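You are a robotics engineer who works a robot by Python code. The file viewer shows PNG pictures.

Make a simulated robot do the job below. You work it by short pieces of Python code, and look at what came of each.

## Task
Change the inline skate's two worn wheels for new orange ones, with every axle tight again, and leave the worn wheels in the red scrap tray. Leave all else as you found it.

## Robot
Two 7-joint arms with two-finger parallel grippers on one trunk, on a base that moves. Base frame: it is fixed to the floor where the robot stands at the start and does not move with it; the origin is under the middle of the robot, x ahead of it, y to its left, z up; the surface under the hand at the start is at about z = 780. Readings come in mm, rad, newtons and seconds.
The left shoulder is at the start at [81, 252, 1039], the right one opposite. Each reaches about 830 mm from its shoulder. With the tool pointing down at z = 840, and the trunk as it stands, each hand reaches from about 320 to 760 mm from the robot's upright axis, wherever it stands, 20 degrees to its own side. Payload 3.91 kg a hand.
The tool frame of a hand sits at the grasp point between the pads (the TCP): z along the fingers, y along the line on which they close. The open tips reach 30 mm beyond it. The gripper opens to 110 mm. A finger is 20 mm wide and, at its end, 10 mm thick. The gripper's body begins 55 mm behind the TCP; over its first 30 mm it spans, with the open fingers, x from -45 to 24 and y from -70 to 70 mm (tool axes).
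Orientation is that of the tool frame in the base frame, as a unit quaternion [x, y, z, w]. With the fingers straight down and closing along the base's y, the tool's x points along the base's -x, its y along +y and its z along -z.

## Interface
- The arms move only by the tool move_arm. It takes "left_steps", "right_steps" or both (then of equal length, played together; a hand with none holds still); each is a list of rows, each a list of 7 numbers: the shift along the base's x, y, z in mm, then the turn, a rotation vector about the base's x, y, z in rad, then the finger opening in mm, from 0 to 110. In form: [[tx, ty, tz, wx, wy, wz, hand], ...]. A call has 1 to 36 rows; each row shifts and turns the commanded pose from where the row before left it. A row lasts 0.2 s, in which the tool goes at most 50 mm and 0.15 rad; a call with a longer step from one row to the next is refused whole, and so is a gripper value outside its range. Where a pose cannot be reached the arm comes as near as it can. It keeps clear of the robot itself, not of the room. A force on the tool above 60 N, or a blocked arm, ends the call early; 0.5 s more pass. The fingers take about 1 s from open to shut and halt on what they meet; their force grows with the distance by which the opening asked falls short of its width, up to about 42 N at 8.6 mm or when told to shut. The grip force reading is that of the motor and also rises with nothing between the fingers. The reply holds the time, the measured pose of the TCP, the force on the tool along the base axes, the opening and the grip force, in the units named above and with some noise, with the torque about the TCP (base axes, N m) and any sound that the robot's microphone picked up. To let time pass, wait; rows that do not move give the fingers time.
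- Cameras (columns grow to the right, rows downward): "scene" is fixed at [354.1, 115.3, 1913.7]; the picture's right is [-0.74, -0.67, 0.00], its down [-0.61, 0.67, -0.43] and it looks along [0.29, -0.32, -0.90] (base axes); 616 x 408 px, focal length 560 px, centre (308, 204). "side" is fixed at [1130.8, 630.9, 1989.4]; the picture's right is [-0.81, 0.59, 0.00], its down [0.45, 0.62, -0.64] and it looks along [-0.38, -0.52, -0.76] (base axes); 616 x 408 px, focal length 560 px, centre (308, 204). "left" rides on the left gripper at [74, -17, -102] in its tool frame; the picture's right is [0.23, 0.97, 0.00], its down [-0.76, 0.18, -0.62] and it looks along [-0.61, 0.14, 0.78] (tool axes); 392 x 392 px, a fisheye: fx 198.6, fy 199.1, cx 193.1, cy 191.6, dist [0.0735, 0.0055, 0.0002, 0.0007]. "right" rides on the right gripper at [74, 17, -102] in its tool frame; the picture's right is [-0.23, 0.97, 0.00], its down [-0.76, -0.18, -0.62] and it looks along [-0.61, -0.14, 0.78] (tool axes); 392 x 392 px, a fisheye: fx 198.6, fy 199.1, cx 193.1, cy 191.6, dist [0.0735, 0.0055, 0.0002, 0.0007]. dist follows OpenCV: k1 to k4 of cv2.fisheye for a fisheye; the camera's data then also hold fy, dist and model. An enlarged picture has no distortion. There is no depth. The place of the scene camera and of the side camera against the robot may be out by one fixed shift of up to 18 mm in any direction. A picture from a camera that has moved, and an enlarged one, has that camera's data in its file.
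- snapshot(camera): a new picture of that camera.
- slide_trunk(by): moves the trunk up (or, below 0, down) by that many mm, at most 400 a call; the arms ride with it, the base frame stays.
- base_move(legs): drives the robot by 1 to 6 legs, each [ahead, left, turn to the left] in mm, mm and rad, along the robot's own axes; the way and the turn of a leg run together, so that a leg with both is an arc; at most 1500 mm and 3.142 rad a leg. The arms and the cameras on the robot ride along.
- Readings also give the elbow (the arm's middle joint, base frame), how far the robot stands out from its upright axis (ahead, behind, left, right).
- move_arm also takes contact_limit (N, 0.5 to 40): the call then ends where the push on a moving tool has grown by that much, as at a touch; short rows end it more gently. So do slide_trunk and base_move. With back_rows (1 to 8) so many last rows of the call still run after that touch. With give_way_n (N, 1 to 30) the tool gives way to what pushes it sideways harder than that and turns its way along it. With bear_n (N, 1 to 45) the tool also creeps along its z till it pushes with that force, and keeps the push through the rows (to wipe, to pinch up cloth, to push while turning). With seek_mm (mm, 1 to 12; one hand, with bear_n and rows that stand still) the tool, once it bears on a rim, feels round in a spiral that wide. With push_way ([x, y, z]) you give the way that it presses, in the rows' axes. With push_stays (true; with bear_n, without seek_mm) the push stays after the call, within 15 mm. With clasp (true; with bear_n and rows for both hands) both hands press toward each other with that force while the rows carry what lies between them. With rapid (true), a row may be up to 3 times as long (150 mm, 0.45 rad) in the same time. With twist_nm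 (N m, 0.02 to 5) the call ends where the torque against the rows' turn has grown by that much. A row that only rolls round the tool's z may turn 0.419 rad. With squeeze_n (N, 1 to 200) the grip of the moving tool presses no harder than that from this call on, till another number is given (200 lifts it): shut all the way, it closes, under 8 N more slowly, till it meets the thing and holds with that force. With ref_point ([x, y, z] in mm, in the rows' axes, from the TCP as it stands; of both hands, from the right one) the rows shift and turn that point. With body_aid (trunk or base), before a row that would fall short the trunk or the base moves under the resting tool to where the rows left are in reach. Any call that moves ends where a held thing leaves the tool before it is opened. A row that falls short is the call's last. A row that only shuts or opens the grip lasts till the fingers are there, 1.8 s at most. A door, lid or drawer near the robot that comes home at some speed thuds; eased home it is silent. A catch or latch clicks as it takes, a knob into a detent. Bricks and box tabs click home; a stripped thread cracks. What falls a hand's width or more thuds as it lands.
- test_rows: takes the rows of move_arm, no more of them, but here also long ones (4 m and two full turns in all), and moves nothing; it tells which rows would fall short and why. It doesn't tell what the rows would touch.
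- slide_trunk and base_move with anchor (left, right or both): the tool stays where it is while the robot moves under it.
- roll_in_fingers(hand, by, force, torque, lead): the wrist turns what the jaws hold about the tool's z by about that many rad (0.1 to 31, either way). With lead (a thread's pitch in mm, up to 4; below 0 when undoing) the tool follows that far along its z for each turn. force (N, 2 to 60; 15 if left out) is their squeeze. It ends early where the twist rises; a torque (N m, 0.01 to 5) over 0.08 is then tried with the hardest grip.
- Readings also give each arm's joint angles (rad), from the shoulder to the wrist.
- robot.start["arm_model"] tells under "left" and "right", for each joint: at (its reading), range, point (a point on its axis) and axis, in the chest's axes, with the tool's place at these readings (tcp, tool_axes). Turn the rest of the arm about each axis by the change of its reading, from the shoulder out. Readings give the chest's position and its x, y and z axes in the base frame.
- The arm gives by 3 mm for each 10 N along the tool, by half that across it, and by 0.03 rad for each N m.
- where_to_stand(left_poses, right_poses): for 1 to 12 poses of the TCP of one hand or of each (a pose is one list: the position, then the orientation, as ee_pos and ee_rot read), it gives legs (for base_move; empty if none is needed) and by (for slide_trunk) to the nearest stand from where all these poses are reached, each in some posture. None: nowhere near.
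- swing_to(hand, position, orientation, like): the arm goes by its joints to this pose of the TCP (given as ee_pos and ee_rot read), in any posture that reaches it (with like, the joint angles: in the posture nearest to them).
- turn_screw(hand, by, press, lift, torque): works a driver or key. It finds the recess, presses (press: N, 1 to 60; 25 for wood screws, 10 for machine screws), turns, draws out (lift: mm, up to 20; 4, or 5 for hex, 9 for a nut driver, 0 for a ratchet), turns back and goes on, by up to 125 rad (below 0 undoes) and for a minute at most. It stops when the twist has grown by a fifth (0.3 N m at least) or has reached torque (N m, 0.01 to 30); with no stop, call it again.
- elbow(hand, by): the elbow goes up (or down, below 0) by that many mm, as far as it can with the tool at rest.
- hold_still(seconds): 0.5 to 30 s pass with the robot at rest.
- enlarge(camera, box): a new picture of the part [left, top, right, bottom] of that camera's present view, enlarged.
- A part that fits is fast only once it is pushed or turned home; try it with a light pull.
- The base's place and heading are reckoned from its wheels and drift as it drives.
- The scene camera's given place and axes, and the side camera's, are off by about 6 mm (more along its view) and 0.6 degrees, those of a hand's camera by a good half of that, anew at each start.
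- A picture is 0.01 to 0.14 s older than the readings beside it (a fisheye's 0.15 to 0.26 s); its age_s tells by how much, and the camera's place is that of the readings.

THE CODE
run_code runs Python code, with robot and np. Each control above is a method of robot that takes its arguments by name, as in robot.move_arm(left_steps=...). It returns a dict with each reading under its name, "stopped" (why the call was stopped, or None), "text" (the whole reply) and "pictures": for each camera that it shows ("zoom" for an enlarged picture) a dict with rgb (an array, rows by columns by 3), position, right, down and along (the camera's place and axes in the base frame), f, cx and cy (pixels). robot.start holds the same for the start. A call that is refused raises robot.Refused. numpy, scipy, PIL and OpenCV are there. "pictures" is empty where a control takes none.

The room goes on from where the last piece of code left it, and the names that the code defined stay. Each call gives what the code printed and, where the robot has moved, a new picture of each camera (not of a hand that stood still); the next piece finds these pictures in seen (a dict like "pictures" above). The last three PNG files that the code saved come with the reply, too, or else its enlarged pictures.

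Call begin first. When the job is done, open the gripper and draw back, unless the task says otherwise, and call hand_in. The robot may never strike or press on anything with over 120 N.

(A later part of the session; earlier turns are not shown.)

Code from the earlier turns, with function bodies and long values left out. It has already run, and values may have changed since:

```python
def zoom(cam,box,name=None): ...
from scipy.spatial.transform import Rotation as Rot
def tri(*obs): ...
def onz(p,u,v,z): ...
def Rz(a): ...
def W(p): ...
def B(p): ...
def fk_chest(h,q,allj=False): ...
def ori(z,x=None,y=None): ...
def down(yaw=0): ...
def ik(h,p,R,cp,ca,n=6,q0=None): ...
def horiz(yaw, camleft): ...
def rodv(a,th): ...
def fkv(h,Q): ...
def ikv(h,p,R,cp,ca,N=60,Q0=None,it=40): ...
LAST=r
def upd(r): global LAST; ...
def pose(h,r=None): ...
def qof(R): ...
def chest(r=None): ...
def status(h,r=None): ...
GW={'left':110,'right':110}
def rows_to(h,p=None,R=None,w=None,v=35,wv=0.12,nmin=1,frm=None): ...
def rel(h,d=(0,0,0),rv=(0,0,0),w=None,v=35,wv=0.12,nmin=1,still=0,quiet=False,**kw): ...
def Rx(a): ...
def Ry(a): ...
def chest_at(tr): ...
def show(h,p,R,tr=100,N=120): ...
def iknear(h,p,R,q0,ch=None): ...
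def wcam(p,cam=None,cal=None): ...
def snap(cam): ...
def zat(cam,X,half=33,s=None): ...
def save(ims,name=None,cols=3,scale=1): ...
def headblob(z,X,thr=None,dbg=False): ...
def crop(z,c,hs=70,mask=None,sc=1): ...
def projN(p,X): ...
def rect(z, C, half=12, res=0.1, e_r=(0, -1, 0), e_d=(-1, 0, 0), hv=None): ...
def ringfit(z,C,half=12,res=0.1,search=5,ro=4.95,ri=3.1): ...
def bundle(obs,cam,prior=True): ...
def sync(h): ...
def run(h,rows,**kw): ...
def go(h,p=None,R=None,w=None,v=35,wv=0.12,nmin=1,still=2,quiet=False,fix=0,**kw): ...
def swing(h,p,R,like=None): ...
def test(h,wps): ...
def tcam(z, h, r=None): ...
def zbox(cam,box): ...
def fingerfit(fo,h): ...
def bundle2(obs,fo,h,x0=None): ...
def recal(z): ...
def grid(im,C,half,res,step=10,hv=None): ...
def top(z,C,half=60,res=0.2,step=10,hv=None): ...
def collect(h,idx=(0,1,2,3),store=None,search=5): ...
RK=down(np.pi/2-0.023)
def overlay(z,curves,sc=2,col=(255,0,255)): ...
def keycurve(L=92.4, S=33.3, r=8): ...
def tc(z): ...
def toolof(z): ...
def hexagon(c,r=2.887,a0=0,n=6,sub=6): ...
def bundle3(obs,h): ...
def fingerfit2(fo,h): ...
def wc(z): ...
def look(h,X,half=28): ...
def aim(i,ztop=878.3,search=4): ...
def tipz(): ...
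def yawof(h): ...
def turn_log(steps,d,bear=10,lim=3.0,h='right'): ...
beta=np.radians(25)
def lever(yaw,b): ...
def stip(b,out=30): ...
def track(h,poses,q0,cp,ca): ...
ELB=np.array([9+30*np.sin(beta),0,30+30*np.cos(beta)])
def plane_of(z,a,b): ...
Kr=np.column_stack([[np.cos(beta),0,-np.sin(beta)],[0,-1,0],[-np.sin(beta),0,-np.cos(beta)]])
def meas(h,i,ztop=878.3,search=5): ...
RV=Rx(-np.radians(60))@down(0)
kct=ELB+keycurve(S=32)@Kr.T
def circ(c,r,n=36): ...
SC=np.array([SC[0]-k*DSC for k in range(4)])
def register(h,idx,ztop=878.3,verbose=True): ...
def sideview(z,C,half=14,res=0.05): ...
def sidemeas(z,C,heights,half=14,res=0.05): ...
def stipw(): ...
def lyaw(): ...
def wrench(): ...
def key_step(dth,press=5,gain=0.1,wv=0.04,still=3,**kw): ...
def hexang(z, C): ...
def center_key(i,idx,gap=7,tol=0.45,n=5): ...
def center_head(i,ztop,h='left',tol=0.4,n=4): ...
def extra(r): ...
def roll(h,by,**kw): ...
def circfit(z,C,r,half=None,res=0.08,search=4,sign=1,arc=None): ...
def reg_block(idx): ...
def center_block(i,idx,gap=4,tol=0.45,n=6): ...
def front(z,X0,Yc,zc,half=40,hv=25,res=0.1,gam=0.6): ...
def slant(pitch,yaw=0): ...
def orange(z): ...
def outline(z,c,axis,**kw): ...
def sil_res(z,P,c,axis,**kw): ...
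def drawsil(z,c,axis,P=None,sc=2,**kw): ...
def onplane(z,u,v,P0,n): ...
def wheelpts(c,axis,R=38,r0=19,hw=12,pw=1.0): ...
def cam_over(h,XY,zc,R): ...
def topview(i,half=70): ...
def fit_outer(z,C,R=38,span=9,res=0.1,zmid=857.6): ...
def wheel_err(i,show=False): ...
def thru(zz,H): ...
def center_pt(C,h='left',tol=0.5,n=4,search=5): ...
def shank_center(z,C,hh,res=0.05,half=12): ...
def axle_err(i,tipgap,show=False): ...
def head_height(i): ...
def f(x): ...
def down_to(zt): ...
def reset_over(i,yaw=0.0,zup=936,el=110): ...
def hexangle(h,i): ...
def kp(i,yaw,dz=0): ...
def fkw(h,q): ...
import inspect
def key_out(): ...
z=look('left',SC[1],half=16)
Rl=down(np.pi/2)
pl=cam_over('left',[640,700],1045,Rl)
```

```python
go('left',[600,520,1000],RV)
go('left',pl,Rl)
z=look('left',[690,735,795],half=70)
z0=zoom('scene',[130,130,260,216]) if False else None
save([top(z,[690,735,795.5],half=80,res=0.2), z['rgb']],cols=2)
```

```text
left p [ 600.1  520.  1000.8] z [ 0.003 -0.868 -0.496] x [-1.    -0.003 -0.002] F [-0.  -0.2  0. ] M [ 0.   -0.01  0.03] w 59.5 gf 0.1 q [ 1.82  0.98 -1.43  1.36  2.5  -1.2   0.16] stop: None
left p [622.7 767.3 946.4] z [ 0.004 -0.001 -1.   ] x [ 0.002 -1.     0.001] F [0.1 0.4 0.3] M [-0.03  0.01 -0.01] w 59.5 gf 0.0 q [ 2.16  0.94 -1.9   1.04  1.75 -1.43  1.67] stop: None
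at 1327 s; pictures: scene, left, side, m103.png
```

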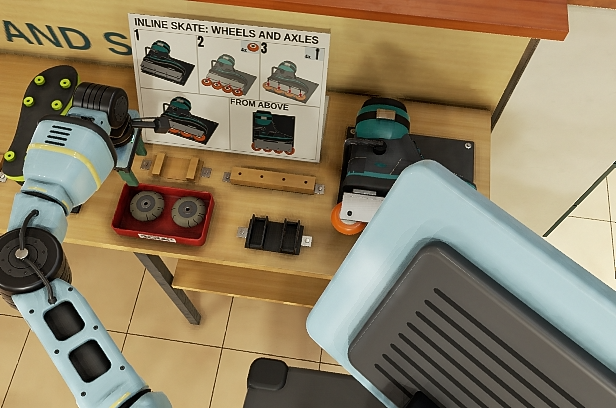

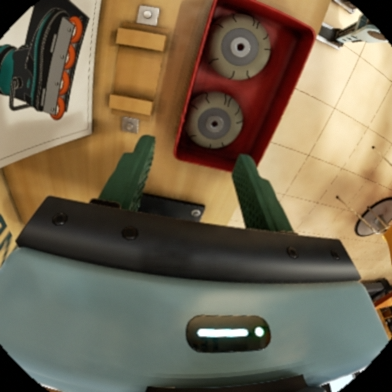

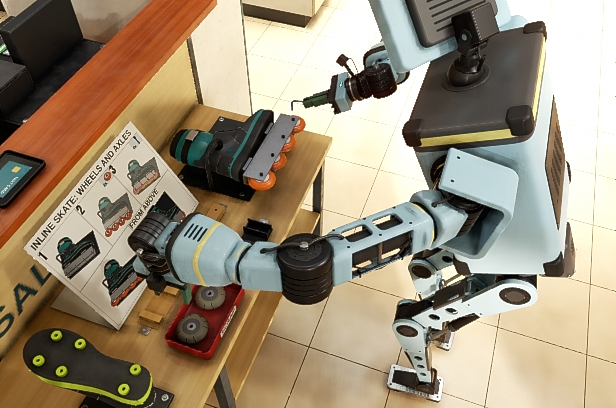

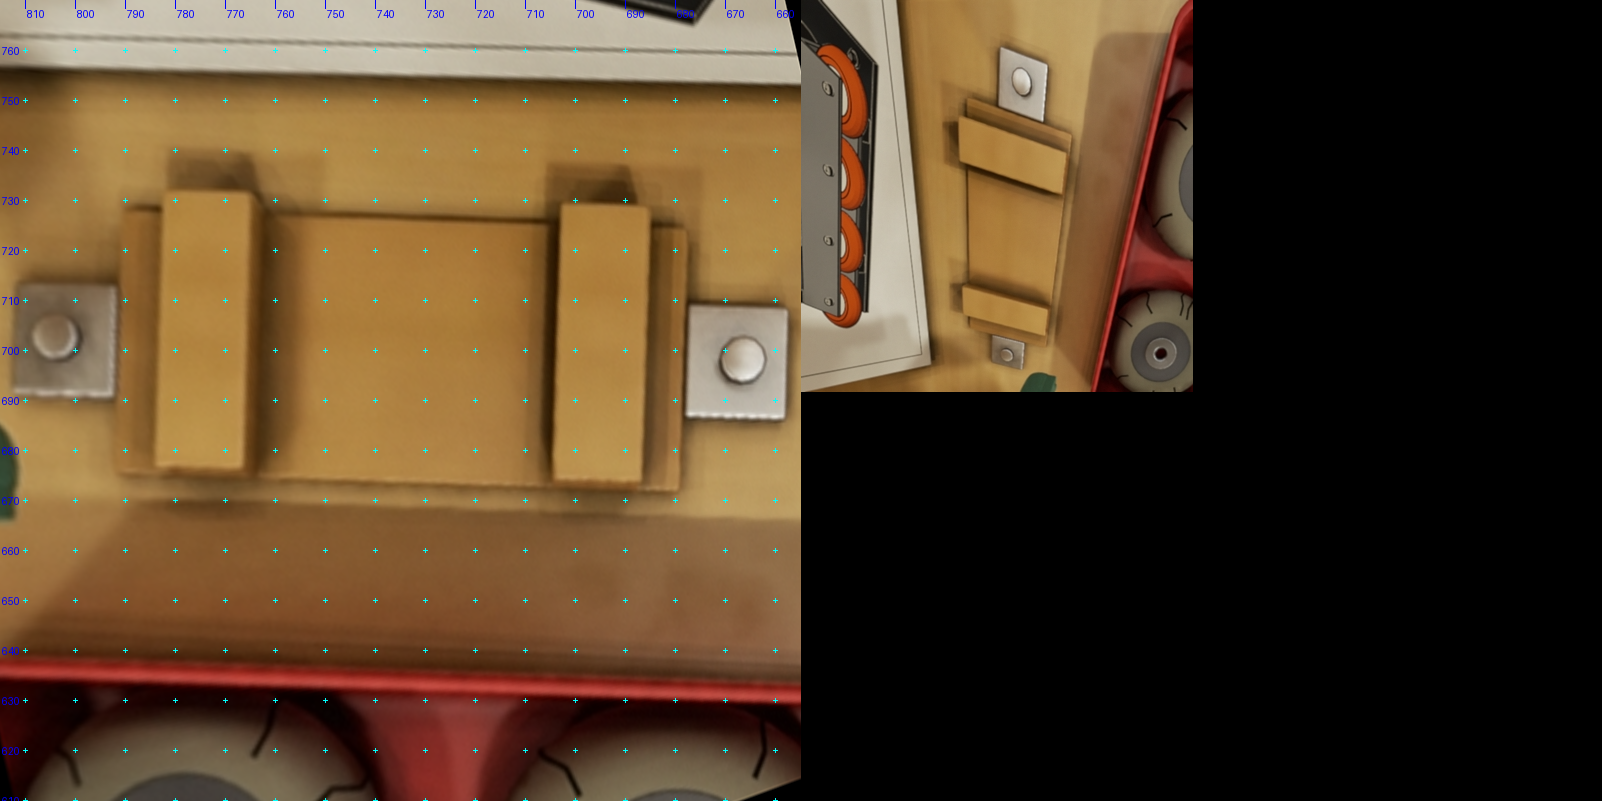

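```python
kz_r=Kr[:,2]; ks_r=-Kr[:,0]
def pair(C,Rr,s=17.5,dep=21):
    pr=np.array(C,float)-Rr@ELB; kz=Rr@kz_r; zl=Rr[:,1]; xl=-kz; Rl=np.c_[xl,np.cross(zl,xl),zl]
    return pr,Rr,np.array(C,float)+s*kz-dep*zl,Rl
qr=np.array(LAST['right_joint angles']); ql=np.array(LAST['left_joint angles'])
res=[]
import itertools,time
t0=time.time()
for C in ([560,300,1050],[600,320,1050]):
  for yaw in (0.4,0.7,1.0):
    for pit in (0,0.4):
      for roll in (0,-0.4,-0.8,0.4):
        G=Rz(yaw)@Rot.from_rotvec([0,pit,0]).as_matrix()@Rot.from_rotvec([-roll,0,0]).as_matrix()
        pr,Rr,pl_,Rl_=pair(C,G@lever(0,beta))
        a=iknear('right',pr,Rr,qr); b=iknear('left',pl_,Rl_,ql)
        if a and b: res.append((min(a[0],b[0]),C,yaw,pit,roll,a[1].round(2),b[1].round(2),Rl_[:,2].round(2)))
res.sort(key=lambda t:-t[0])
for x in res[:14]: print(x)
print(time.time()-t0)
test('left',[([686,717,900],RK),([686,717,819],RK),([686,748,817],RK)])
```

```text
(np.float64(0.5974253221490065), [600, 320, 1050], 0.4, 0.4, 0.4, array([ 2.28,  0.21, -1.65,  1.86,  1.03, -1.41, -2.13]), array([ 1.71,  0.81, -1.71,  1.88, -1.66, -0.65,  1.77]), array([ 0.5 , -0.79,  0.36]))
(np.float64(0.502671341006097), [600, 320, 1050], 0.7, 0.4, 0.4, array([ 2.3 ,  0.35, -1.69,  1.91,  1.08, -1.13, -2.43]), array([ 1.71,  0.75, -1.74,  2.01, -1.13, -0.88,  1.14]), array([ 0.71, -0.61,  0.36]))
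(np.float64(0.42846500311969127), [600, 320, 1050], 0.7, 0.4, 0, array([ 2.1 ,  0.41, -1.46,  1.87,  1.17, -1.15, -2.32]), array([ 1.92,  0.86, -1.76,  2.08, -0.62, -0.44,  0.87]), array([ 0.64, -0.76,  0.  ]))
(np.float64(0.389072821800053), [560, 300, 1050], 0.7, 0.4, 0.4, array([ 2.27,  0.43, -1.63,  2.09,  1.05, -1.23, -2.37]), array([ 1.68,  0.72, -1.76,  2.12, -1.07, -0.96,  0.99]), array([ 0.71, -0.61,  0.36]))
(np.float64(0.3596133123881464), [600, 320, 1050], 1.0, 0, 0.4, array([ 2.19,  0.59, -1.84,  2.04,  0.45, -0.58, -2.22]), array([ 0.73,  0.27, -0.57,  2.  ,  2.5 ,  0.18,  2.57]), array([ 0.78, -0.5 ,  0.39]))
(np.float64(0.3087342579600807), [560, 300, 1050], 1.0, 0, 0.4, array([ 2.16,  0.69, -1.8 ,  2.2 ,  0.43, -0.67, -2.23]), array([ 0.65,  0.24, -0.61,  2.1 ,  2.46,  0.25,  2.51]), array([ 0.78, -0.5 ,  0.39]))
(np.float64(0.2985955364936248), [560, 300, 1050], 0.7, 0.4, 0, array([ 2.08,  0.49, -1.42,  2.05,  1.14, -1.22, -2.23]), array([ 1.89,  0.84, -1.75,  2.21, -0.5 , -0.57,  0.71]), array([ 0.64, -0.76,  0.  ]))
(np.float64(0.269105716896878), [560, 300, 1050], 1.0, 0.4, 0.4, array([ 2.41,  0.53, -1.81,  2.04,  1.24, -0.83, -2.73]), array([ 1.59,  0.57, -1.7 ,  2.14, -0.91, -1.29,  0.65]), array([ 0.86, -0.37,  0.36]))
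(np.float64(0.26064980845138574), [560, 300, 1050], 1.0, 0.4, -0.4, array([ 1.95,  0.58, -1.3 ,  1.88,  1.57, -1.03, -2.58]), array([ 2.03,  0.76, -1.65,  2.25,  0.42, -0.82,  0.16]), array([ 0.69, -0.63, -0.36]))
(np.float64(0.23244217025538472), [560, 300, 1050], 0.7, 0, 0.4, array([ 2.  ,  0.53, -1.64,  2.28,  0.35, -1.21, -2.11]), array([ 0.79,  0.46, -0.66,  2.04,  2.6 ,  0.  ,  2.73]), array([ 0.59, -0.7 ,  0.39]))
(np.float64(0.22722125104105118), [600, 320, 1050], 0.7, 0, 0.4, array([ 2.03,  0.47, -1.66,  2.12,  0.38, -1.11, -2.12]), array([ 0.85,  0.47, -0.62,  1.92,  2.62, -0.09,  2.77]), array([ 0.59, -0.7 ,  0.39]))
(np.float64(0.22624655005016825), [560, 300, 1050], 1.0, 0.4, 0, array([ 2.16,  0.58, -1.52,  1.95,  1.44, -0.96, -2.7 ]), array([ 1.88,  0.69, -1.77,  2.29, -0.34, -1.08,  0.56]), array([ 0.84, -0.54,  0.  ]))
(np.float64(0.1956028716745153), [600, 320, 1050], 1.0, 0.4, 0, array([ 2.15,  0.48, -1.53,  1.77,  1.48, -0.94, -2.81]), array([ 1.9 ,  0.74, -1.75,  2.18, -0.35, -0.93,  0.6 ]), array([ 0.84, -0.54,  0.  ]))
(np.float64(0.17199724858337584), [600, 320, 1050], 1.0, 0.4, 0.4, array([ 2.41,  0.44, -1.85,  1.86,  1.32, -0.76, -2.83]), array([ 1.67,  0.61, -1.73,  2.04, -0.89, -1.22,  0.78]), array([ 0.86, -0.37,  0.36]))
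4.942797660827637
left hand would fall short: row 3 (row 3: the arm is stretched; short by 19.0 mm and 0.0 rad; the last pose is in reach with the trunk moved by -50.0 mm; with body_aid the robot looks for a place from which the rows are in reach)
at 1327 s; pictures: scene, side
```

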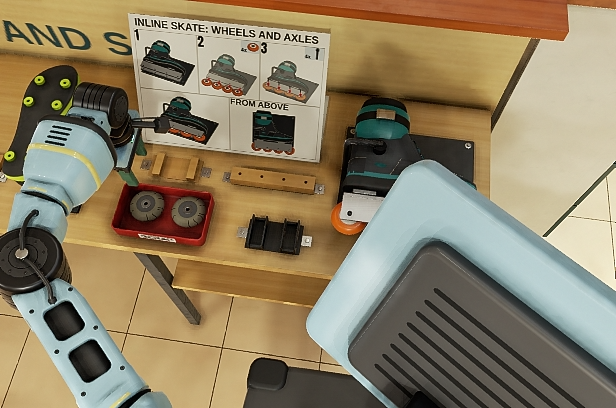

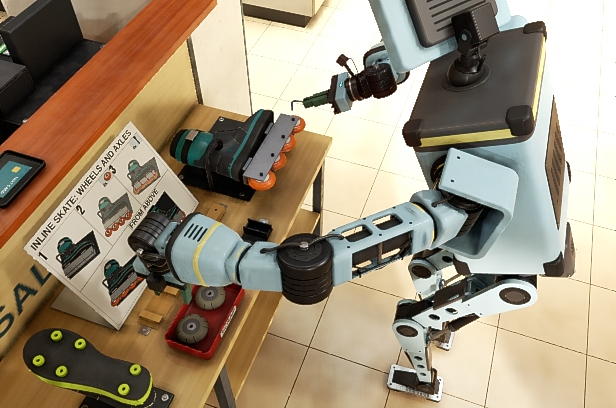

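```python
res=[]
for C in ([600,300,1030],[630,300,1060],[600,250,1030],[600,380,1030]):
  for yaw in (0.6,0.85,1.1):
    for pit in (0.2,0.5,0.8):
      for roll in (-0.3,-0.6,-0.9):
        G=Rz(yaw)@Rot.from_rotvec([0,pit,0]).as_matrix()@Rot.from_rotvec([-roll,0,0]).as_matrix()
        pr,Rr,pl_,Rl_=pair(C,G@lever(0,beta))
        a=iknear('right',pr,Rr,[1.9,0.6,-1.3,2,1.2,-1.1,-2.2]); b=iknear('left',pl_,Rl_,[2,0.8,-1.7,1.9,0.8,-0.8,0.3])
        if a and b: res.append((round(min(a[0],b[0]),2),C,yaw,pit,roll,a[1].round(2),b[1].round(2),Rl_[:,2].round(2),Rl_[:,0].round(2)))
res.sort(key=lambda t:-t[0])
for x in res[:16]: print(*x)
```

```text
0.81 [630, 300, 1060] 0.6 0.5 -0.6 [ 1.96  0.43 -1.24  1.7   1.36 -1.17 -2.03] [ 1.86  0.68 -1.29  1.65  1.86 -0.78 -1.43] [ 0.24 -0.83 -0.5 ] [ 0.72  0.5  -0.48]
0.79 [630, 300, 1060] 0.6 0.5 -0.9 [ 1.85  0.46 -1.15  1.72  1.36 -1.1  -1.84] [ 1.94  0.52 -1.25  1.41  1.94 -1.17 -1.51] [ 0.04 -0.73 -0.69] [ 0.72  0.5  -0.48]
0.78 [600, 300, 1030] 0.85 0.5 -0.9 [ 1.73  0.48 -1.07  1.71  1.53 -1.13 -2.19] [ 1.98  0.65 -1.42  1.73  1.71 -0.9  -1.06] [ 0.22 -0.69 -0.69] [ 0.58  0.66 -0.48]
0.77 [600, 300, 1030] 0.6 0.8 -0.9 [ 2.04  0.4  -1.35  1.6   1.63 -1.22 -1.79] [ 1.72  0.53 -1.06  1.42  2.02 -1.23 -1.47] [-0.11 -0.83 -0.55] [ 0.58  0.39 -0.72]
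0.76 [600, 250, 1030] 0.6 0.8 -0.9 [ 2.    0.52 -1.3   1.67  1.65 -1.25 -1.85] [ 1.74  0.42 -1.09  1.38  1.98 -1.18 -1.42] [-0.11 -0.83 -0.55] [ 0.58  0.39 -0.72]
0.74 [630, 300, 1060] 0.85 0.5 -0.9 [ 1.83  0.44 -1.09  1.56  1.62 -1.15 -2.27] [ 1.97  0.58 -1.32  1.58  1.75 -1.01 -1.14] [ 0.22 -0.69 -0.69] [ 0.58  0.66 -0.48]
0.73 [600, 250, 1030] 0.85 0.5 -0.9 [ 1.7   0.6  -1.02  1.75  1.6  -1.16 -2.27] [ 2.    0.52 -1.45  1.68  1.65 -0.88 -0.96] [ 0.22 -0.69 -0.69] [ 0.58  0.66 -0.48]
0.73 [600, 380, 1030] 0.85 0.5 -0.9 [ 1.89  0.33 -1.29  1.6   1.53 -0.98 -2.08] [ 1.95  0.84 -1.38  1.77  1.84 -0.95 -1.24] [ 0.22 -0.69 -0.69] [ 0.58  0.66 -0.48]
0.71 [600, 380, 1030] 0.6 0.5 -0.9 [ 1.87  0.3  -1.29  1.73  1.2  -1.03 -1.62] [ 1.88  0.77 -1.27  1.61  2.   -1.15 -1.59] [ 0.04 -0.73 -0.69] [ 0.72  0.5  -0.48]
0.69 [600, 300, 1030] 0.6 0.8 -0.6 [ 2.09  0.34 -1.39  1.56  1.62 -1.32 -2.03] [ 1.62  0.68 -1.09  1.68  1.95 -0.82 -1.38] [ 0.13 -0.91 -0.39] [ 0.58  0.39 -0.72]
0.69 [600, 300, 1030] 0.85 0.8 -0.9 [ 1.99  0.36 -1.27  1.47  1.75 -1.32 -2.16] [ 1.78  0.65 -1.2   1.63  1.92 -0.94 -1.17] [ 0.1  -0.83 -0.55] [ 0.46  0.52 -0.72]
0.67 [600, 300, 1030] 0.6 0.5 -0.6 [ 1.91  0.48 -1.29  1.84  1.28 -1.13 -1.92] [ 1.87  0.74 -1.4   1.79  1.81 -0.65 -1.37] [ 0.24 -0.83 -0.5 ] [ 0.72  0.5  -0.48]
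0.67 [630, 300, 1060] 0.6 0.8 -0.9 [ 2.05  0.33 -1.27  1.43  1.65 -1.3  -1.89] [ 1.78  0.45 -1.01  1.24  2.02 -1.33 -1.5 ] [-0.11 -0.83 -0.55] [ 0.58  0.39 -0.72]
0.67 [600, 250, 1030] 0.6 0.8 -0.6 [ 2.06  0.47 -1.35  1.63  1.63 -1.34 -2.08] [ 1.69  0.58 -1.18  1.65  1.89 -0.74 -1.3 ] [ 0.13 -0.91 -0.39] [ 0.58  0.39 -0.72]
0.67 [600, 380, 1030] 0.6 0.5 -0.6 [ 1.98  0.26 -1.37  1.7   1.23 -1.1  -1.82] [ 1.76  0.91 -1.25  1.8   1.96 -0.77 -1.59] [ 0.24 -0.83 -0.5 ] [ 0.72  0.5  -0.48]
0.66 [600, 300, 1030] 0.85 0.2 -0.9 [ 1.61  0.62 -1.12  1.85  1.48 -0.75 -2.3 ] [ 2.06  0.6  -1.49  1.82  1.42 -1.   -0.92] [ 0.36 -0.53 -0.77] [ 0.65  0.74 -0.2 ]
at 1327 s; pictures: none, as the robot has not moved
```

```python
CH=np.array([600,300,1040.]); yaw,pit,roll=0.85,0.5,-0.9
G=Rz(yaw)@Rot.from_rotvec([0,pit,0]).as_matrix()@Rot.from_rotvec([-roll,0,0]).as_matrix()
PR3,RR3,PL3,RL3=pair(CH,G@lever(0,beta))
print(PR3,PL3)
wl=[([580,640,1030],down(np.pi/2)),([570,540,1060],down(0)),([570,470,1080],down(-np.pi/2)),(PL3-70*RL3[:,2],RL3)]
a=test('right',[(PR3,RR3)]); b=test('left',wl+[(PL3,RL3)])
if 'every row' in a['text'] and 'every row' in b['text']:
    go('right',PR3,RR3,wv=0.1)
    for p_,R_ in wl:
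        r=go('left',p_,R_,w=24,wv=0.12)
        if r['stopped'] or np.linalg.norm(pose('left')[0]-p_)>8: break
```

```text
[ 568.224  258.462 1071.708] [ 585.262  303.002 1062.826]
every row is in reach
every row is in reach
right p [ 566.2  258.8 1070.5] z [ 0.189  0.725 -0.662] x [0.955 0.021 0.295] F [-0.1 -0.5  0.1] M [-0.06 -0.01  0.02] w 4.0 gf 41.9 q [ 1.7   0.46 -1.    1.71  1.51 -1.19 -2.2 ] stop: None
left p [ 580.9  640.9 1029.4] z [ 0.003  0.003 -1.   ] x [ 0.    -1.    -0.003] F [ 0.4 -0.4  0.3] M [ 0.04  0.04 -0.03] w 24.2 gf 0.0 q [ 2.41  0.96 -1.92  1.51  1.78 -1.56  2.11] stop: None
left p [ 570.1  541.5 1057.3] z [ 0.005 -0.004 -1.   ] x [-1.    -0.003 -0.005] F [-0.1 -0.8 -0.5] M [-0.01  0.03  0.  ] w 24.2 gf 0.2 q [ 2.4   0.82 -1.8   1.61  1.82 -1.61  0.79] stop: None
left p [ 570.7  472.1 1078.1] z [-0.007 -0.002 -1.   ] x [-0.     1.    -0.002] F [-0.3  0.3 -0.5] M [0.01 0.02 0.02] w 24.2 gf 0.0 q [ 2.32  0.67 -1.65  1.56  1.81 -1.68 -0.65] stop: None
left p [ 570.4  353.6 1108.7] z [ 0.219 -0.69  -0.689] x [ 0.58   0.661 -0.477] F [ 0.2 -0.2 -0.2] M [-0.03  0.01 -0.02] w 24.2 gf 0.0 q [ 2.09  0.78 -1.38  1.79  1.86 -1.   -1.1 ] stop: None
at 1340 s; pictures: scene, right, left, side
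```

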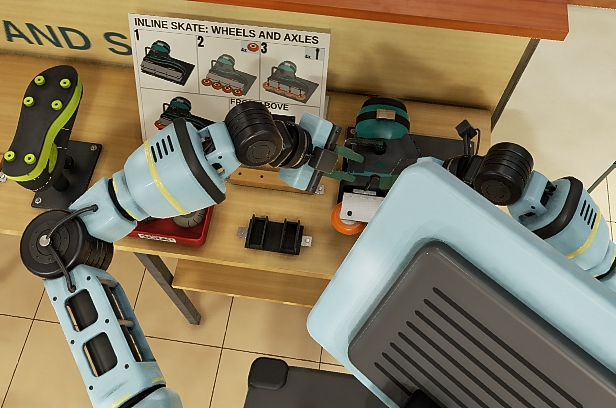

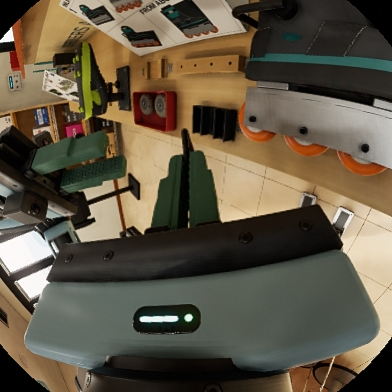

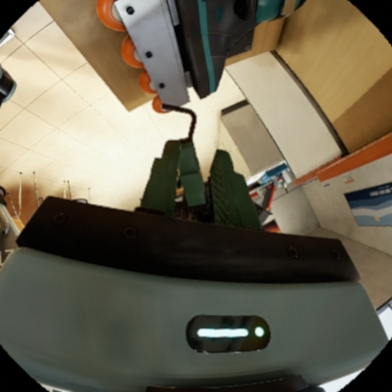

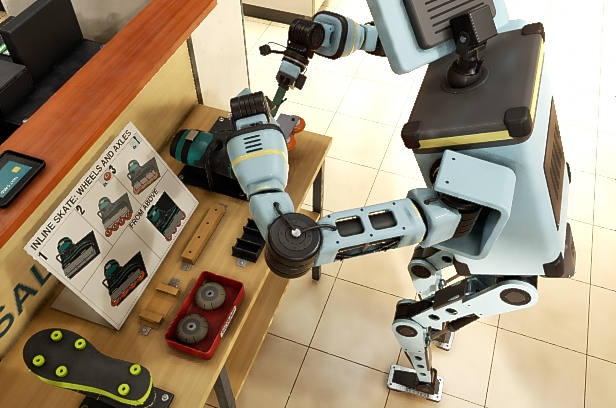

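```python
def tgt(s=17.5,dep=21):
    pr,Rr=pose('right'); return pair(pr+Rr@ELB,Rr,s,dep)[2:]
p_,R_=tgt(dep=43); go('left',p_,R_,v=15,still=3)
def keyviews():
    pr,Rr=pose('right'); kw=pr+kct@Rr.T; C=pr+Rr@ELB; pl_,Rl_=pose('left')
    print('corner in left tool',(Rl_.T@(C-pl_)).round(1),'kz',(Rl_.T@Rr@kz_r).round(3),'ks',(Rl_.T@Rr@ks_r).round(3))
    zl=look('left',C+15*(Rr@kz_r),half=45); zr=look('right',C+15*(Rr@kz_r),half=50)
    tips=[pl_+Rl_@np.array([x,y,30]) for x in (-10,10) for y in (-GW['left']/2,GW['left']/2)]
    tipr=[pr+Rr@np.array([x,y,30]) for x in (-10,10) for y in (-2.5,2.5)]
    save([overlay(zl,[kw,tips,tipr]),overlay(zr,[kw,tips,tipr])],cols=2); return zl,zr
zl,zr=keyviews()
```

```text
left p [ 578.1  321.5 1075.9] z [ 0.228 -0.687 -0.69 ] x [ 0.576  0.666 -0.473] F [ 0.1  0.  -0.3] M [-0.    0.01 -0.02] w 24.2 gf 0.1 q [ 2.05  0.7  -1.42  1.77  1.76 -0.93 -1.05] stop: None
corner in left tool [15.   1.1 43.9] kz [-1.     0.001  0.001] ks [-0.001 -1.     0.003]
at 1342 s; pictures: scene, left, side, m104.png
```

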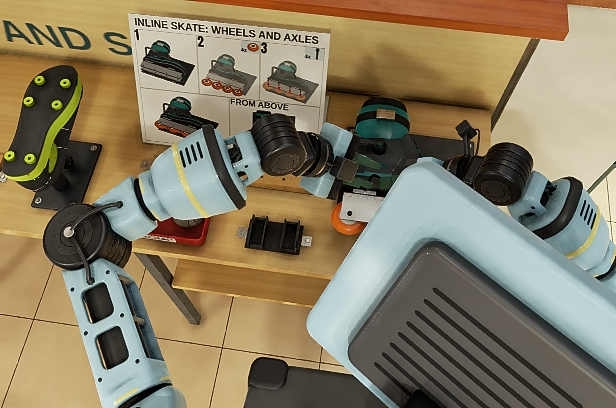

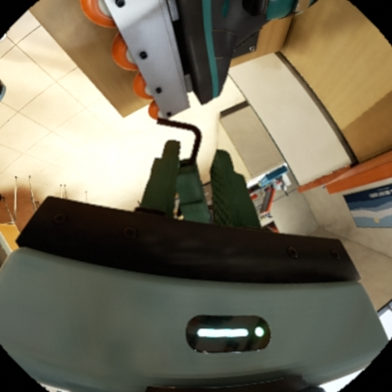

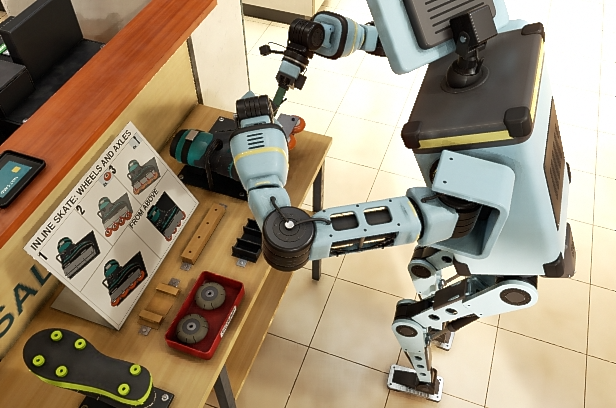

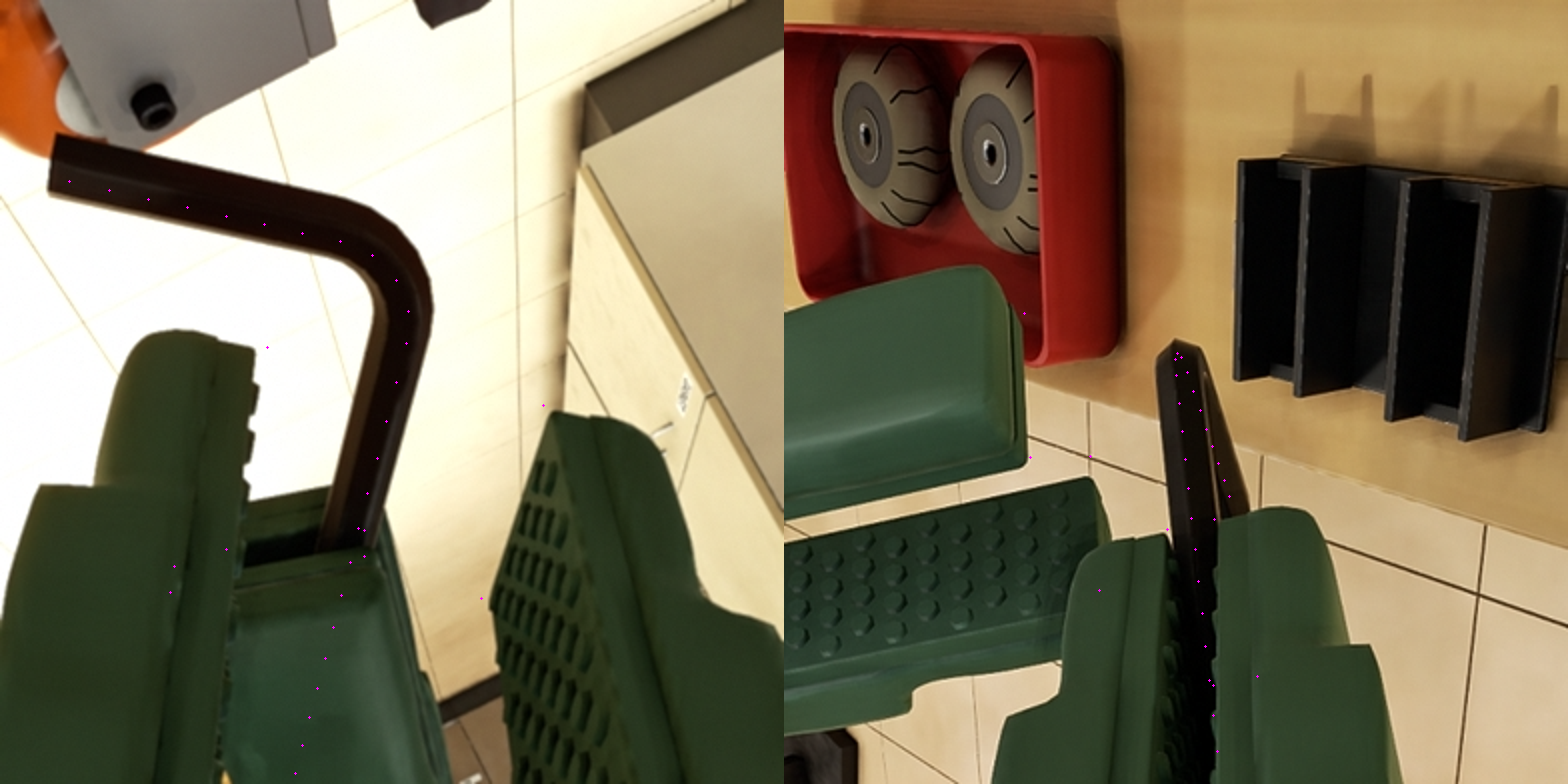

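```python
pl_,Rl_=pose('left')
rel('left',Rl_@np.array([-2.0,1.0,0]),v=5,still=2,quiet=True)
r=rel('left',Rl_@np.array([0,0,22]),v=3,still=3,contact_limit=4)
status('right')
zl,zr=keyviews()
```

```text
left p [ 581.8  303.7 1063.8] z [ 0.227 -0.688 -0.689] x [ 0.576  0.665 -0.475] F [ 0.7 -0.4  0. ] M [ 0.   -0.01  0.  ] w 24.2 gf 0.1 q [ 2.02  0.66 -1.43  1.74  1.72 -0.91 -1.03] stop: None
right p [ 566.1  259.  1070.5] z [ 0.19   0.726 -0.661] x [0.954 0.021 0.298] F [-0.2 -0.1 -0.4] M [0.01 0.04 0.  ] w 4.0 gf 42.2 q [ 1.71  0.46 -1.    1.71  1.51 -1.2  -2.19] stop: None
corner in left tool [19.  -0.3 22.4] kz [-1.     0.     0.003] ks [-0.    -1.     0.003]
at 1345 s; pictures: scene, left, side, m105.png
```

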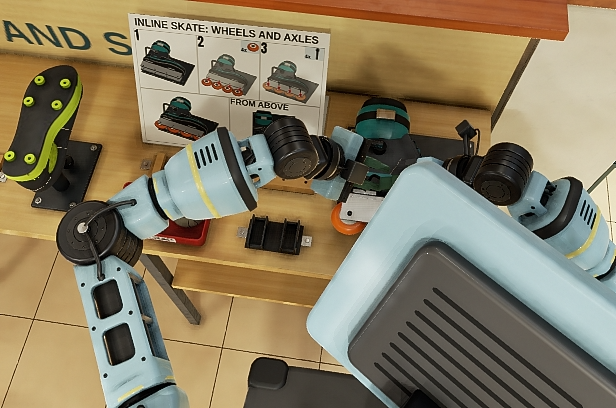

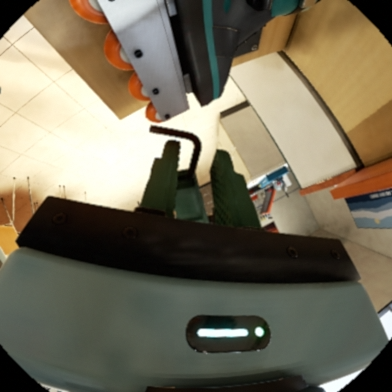

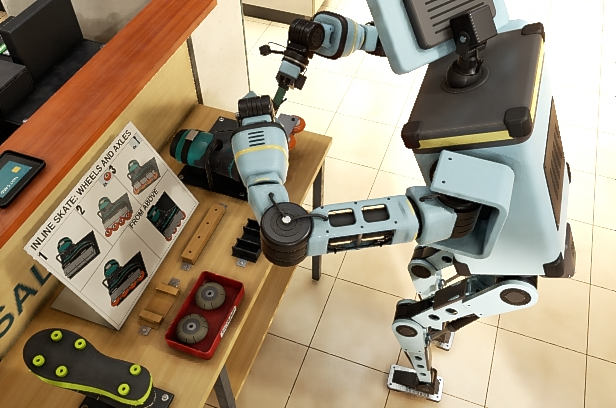

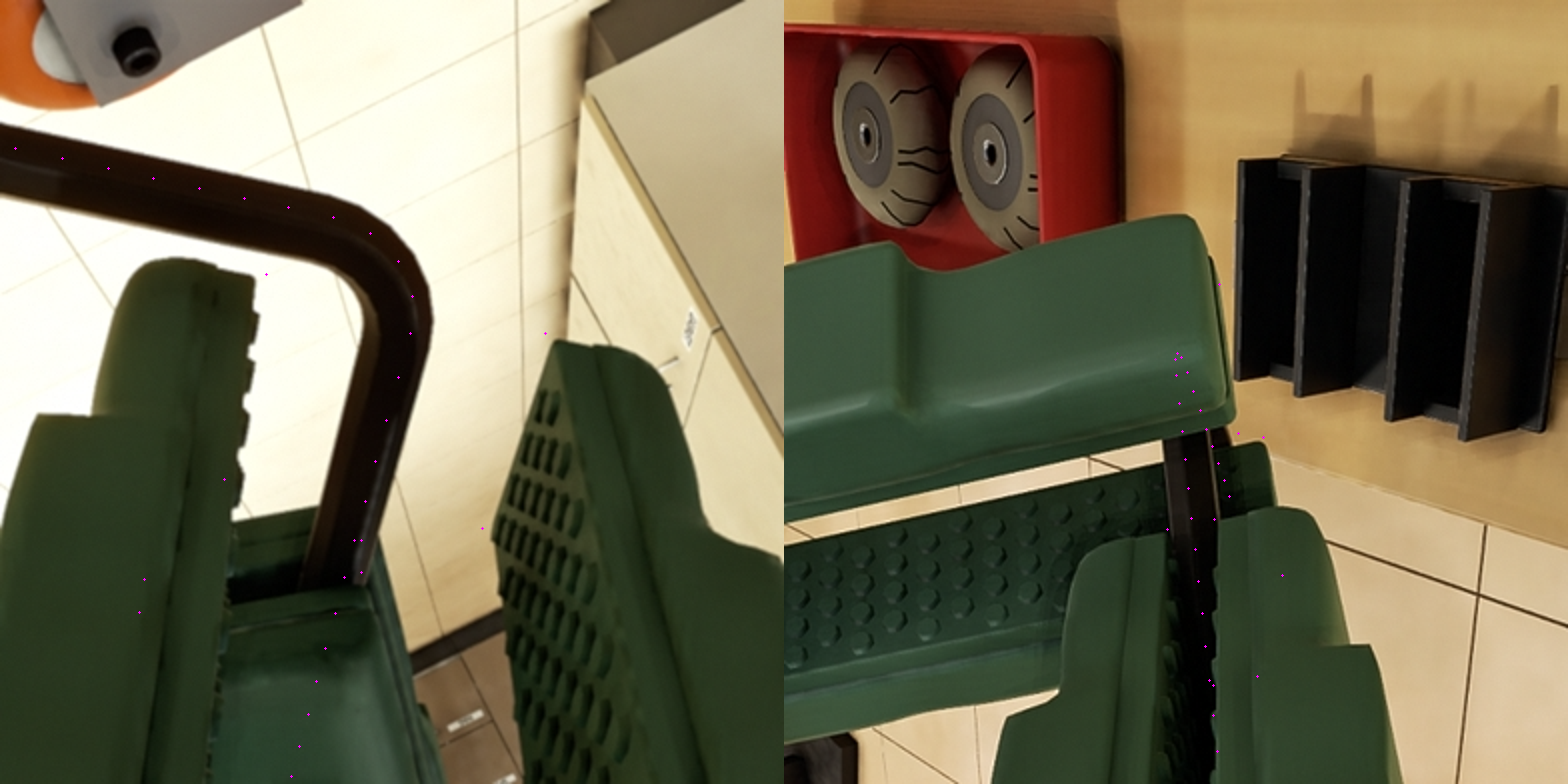

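```python
pl_,Rl_=pose('left')
rel('left',Rl_@np.array([0.5,0,2]),v=2,still=2,quiet=True,contact_limit=4)
rel('left',w=11,still=4,squeeze_n=20)
status('right')
zl,zr=keyviews()
```

```text
left p [ 584.2  304.3 1060.8] z [ 0.227 -0.688 -0.689] x [ 0.576  0.665 -0.475] F [-0.2  0.2  0. ] M [ 0.    0.02 -0.01] w 11.0 gf 0.2 q [ 2.02  0.65 -1.43  1.74  1.72 -0.91 -1.03] stop: None
right p [ 566.1  259.  1070.5] z [ 0.19   0.726 -0.661] x [0.954 0.021 0.298] F [-0.3  0.2 -0.8] M [-0.01  0.03 -0.02] w 4.0 gf 41.6 q [ 1.71  0.46 -1.    1.71  1.51 -1.2  -2.19] stop: None
corner in left tool [15.8 -0.4 20.2] kz [-1.     0.     0.003] ks [-0.    -1.     0.003]
at 1348 s; pictures: scene, left, side, m106.png
```

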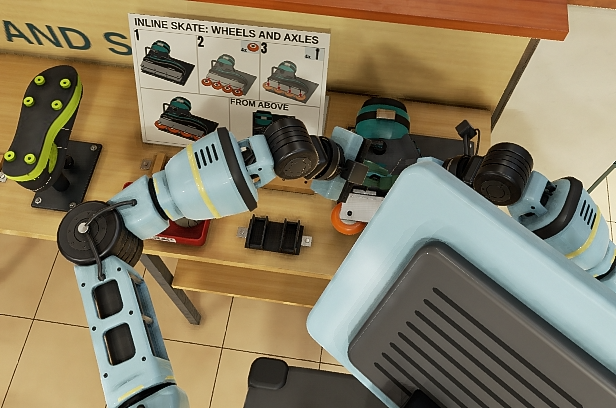

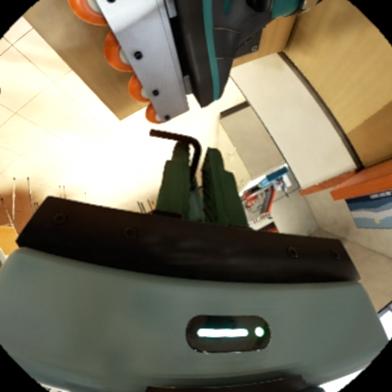

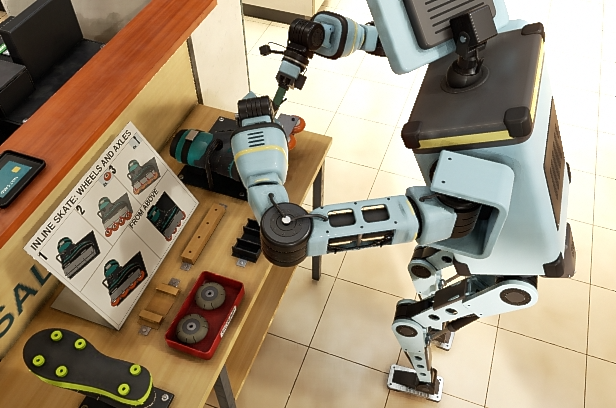

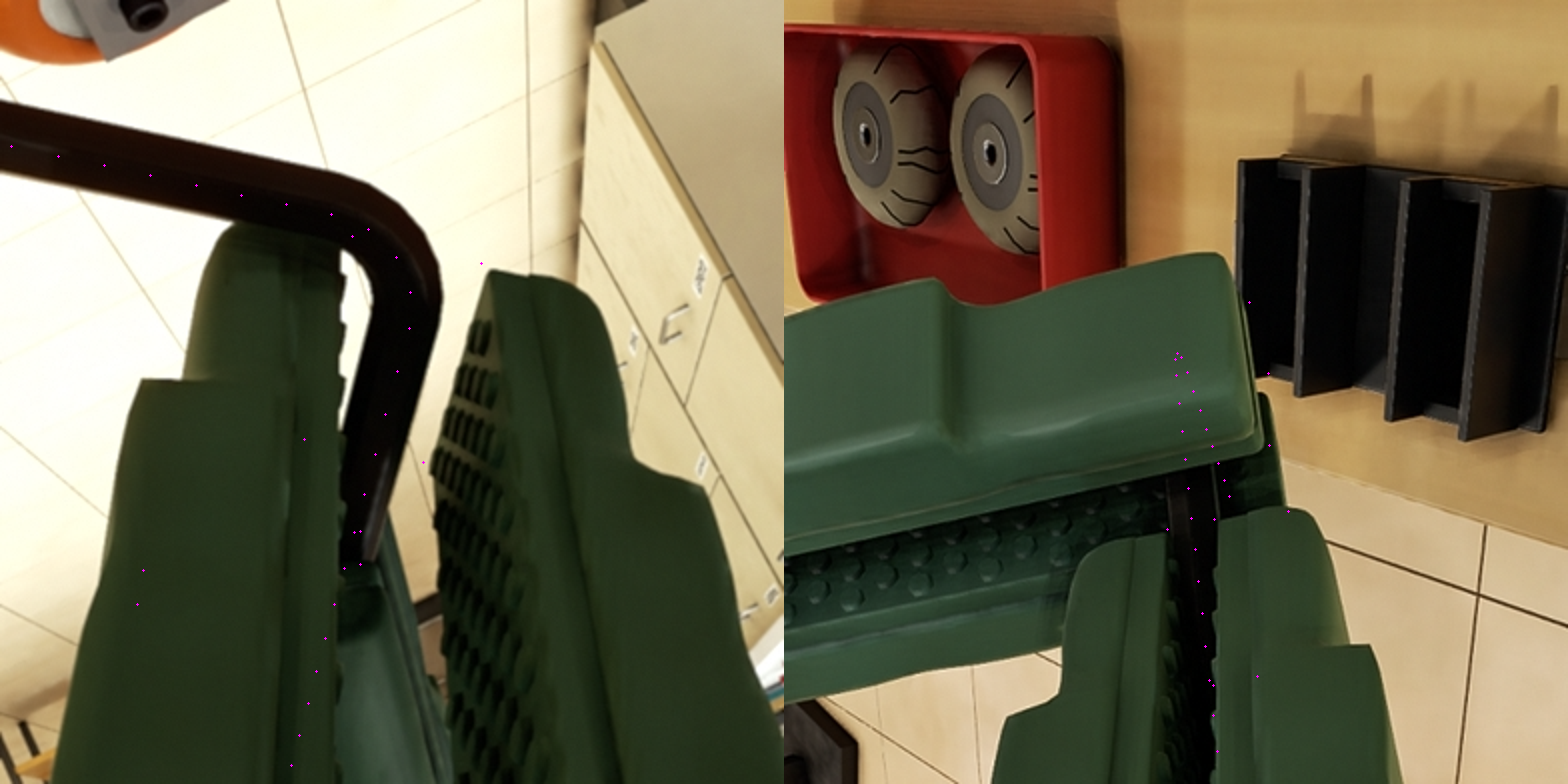

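```python
def corner_l():
    pr,Rr=pose('right'); pl_,Rl_=pose('left'); return Rl_.T@(pr+Rr@ELB-pl_)
for k in range(5):
    c=corner_l(); print(c.round(1))
    if 17.8<c[0]<19.6 and abs(c[1])<0.9: break
    rel('left',pose('left')[1]@np.array([(c[0]-18.6)*0.45,c[1]*0.4,0]),v=1,still=3,quiet=True)
c=corner_l(); print(c.round(1))
if 17.5<c[0]<19.8:
    rel('left',w=0,still=4,squeeze_n=20); status('right')
zl,zr=keyviews()
```

```text
[15.8 -0.4 20.2]
[16.5 -0.8 18.8]
[18.6  0.8 19.5]
[18.6  0.8 19.5]
left p [ 581.4  302.  1060.7] z [ 0.228 -0.687 -0.69 ] x [ 0.576  0.666 -0.473] F [-0.6  1.6  0.5] M [-0.02  0.03  0.  ] w 5.0 gf 22.1 q [ 2.02  0.65 -1.43  1.75  1.71 -0.91 -1.02] stop: None
right p [ 566.3  258.4 1070.6] z [ 0.19   0.726 -0.661] x [0.955 0.02  0.297] F [ 0.9 -1.5  0.9] M [ 0.    0.   -0.06] w 4.0 gf 41.7 q [ 1.71  0.46 -1.    1.71  1.51 -1.2  -2.19] stop: None
corner in left tool [18.5  1.7 19.7] kz [-1.  0. -0.] ks [-0.    -1.     0.001]
at 1352 s; pictures: scene, left, side, m107.png
```

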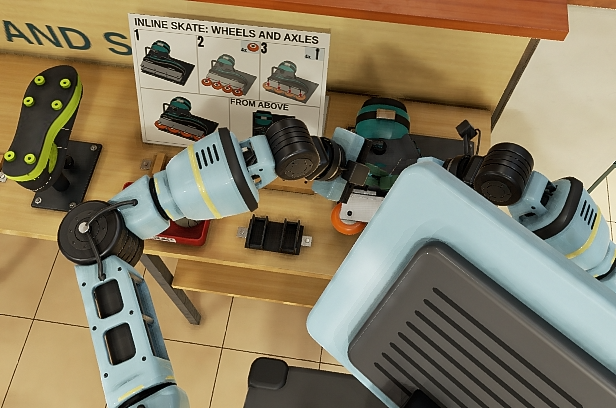

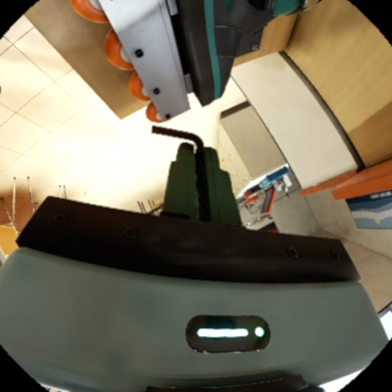

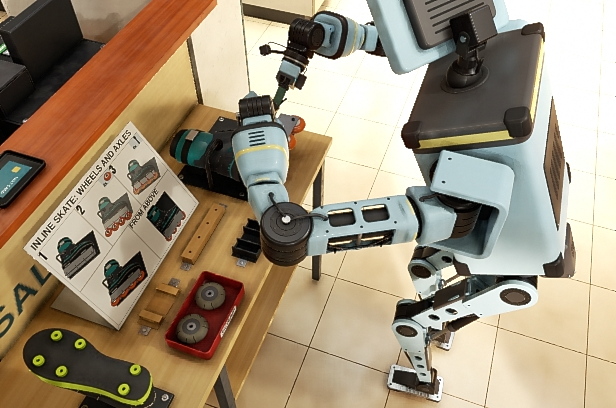

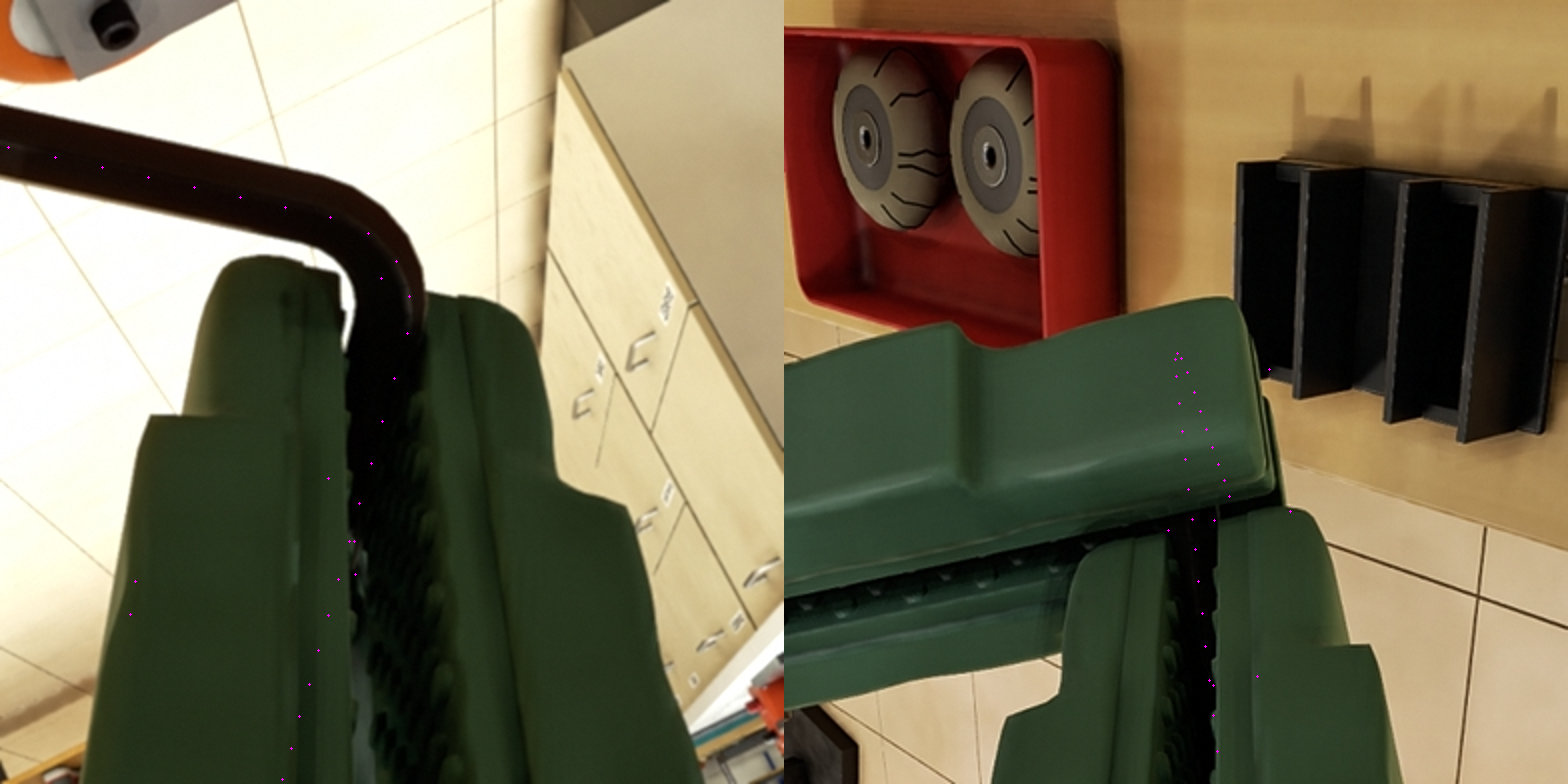

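```python
rel('right',w=12,still=4); status('left')
pr,Rr=pose('right'); kzw=Rr@kz_r
r=rel('right',kzw*10,v=3,still=1,contact_limit=4)
if not r['stopped']:
    r=rel('right',kzw*80,w=24,v=8,still=1,contact_limit=4)
status('left')
Kl=np.c_[[0,1,0],[0,0,-1],[-1,0,0]]  # key frame in left tool: x=-short leg, z=long leg
kcl=np.array([19.3,0,19.7])+keycurve()@Kl.T
pl_,Rl_=pose('left'); zl=look('left',pl_+Rl_@[10,-10,20],half=50); zr=look('right',pl_+Rl_@[-20,0,20],half=70)
save([overlay(zl,[pl_+kcl@Rl_.T]),overlay(zr,[pl_+kcl@Rl_.T])],cols=2)
```

```text
right p [ 566.1  259.4 1070.7] z [ 0.19   0.726 -0.661] x [0.955 0.02  0.297] F [ 0.5  0.  -0.2] M [0.   0.   0.01] w 11.8 gf 0.0 q [ 1.71  0.46 -1.    1.71  1.51 -1.2  -2.19] stop: None
left p [ 581.5  302.2 1060.7] z [ 0.229 -0.686 -0.691] x [ 0.576  0.667 -0.472] F [ 0.3  0.1 -0.1] M [0.   0.   0.01] w 5.0 gf 21.9 q [ 2.02  0.65 -1.43  1.74  1.71 -0.91 -1.02] stop: None
right p [ 561.8  253.2 1074.6] z [ 0.19   0.726 -0.661] x [0.955 0.02  0.297] F [ 0.6  0.5 -0.2] M [0. 0. 0.] w 11.8 gf 0.1 q [ 1.72  0.48 -0.98  1.74  1.52 -1.2  -2.18] stop: None
right p [ 516.8  199.9 1112.5] z [ 0.19   0.726 -0.661] x [0.955 0.02  0.297] F [ 0.5 -0.7  0.1] M [ 0.01 -0.03  0.  ] w 24.1 gf 0.1 q [ 1.72  0.64 -0.89  1.94  1.62 -1.28 -2.11] stop: None
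left p [ 581.5  302.2 1060.6] z [ 0.23  -0.688 -0.688] x [ 0.575  0.667 -0.474] F [ 0.1  0.5 -0.4] M [-0.03 -0.02 -0.01] w 5.0 gf 22.5 q [ 2.02  0.65 -1.43  1.74  1.71 -0.91 -1.02] stop: None
at 1358 s; pictures: scene, right, side, m108.png
```

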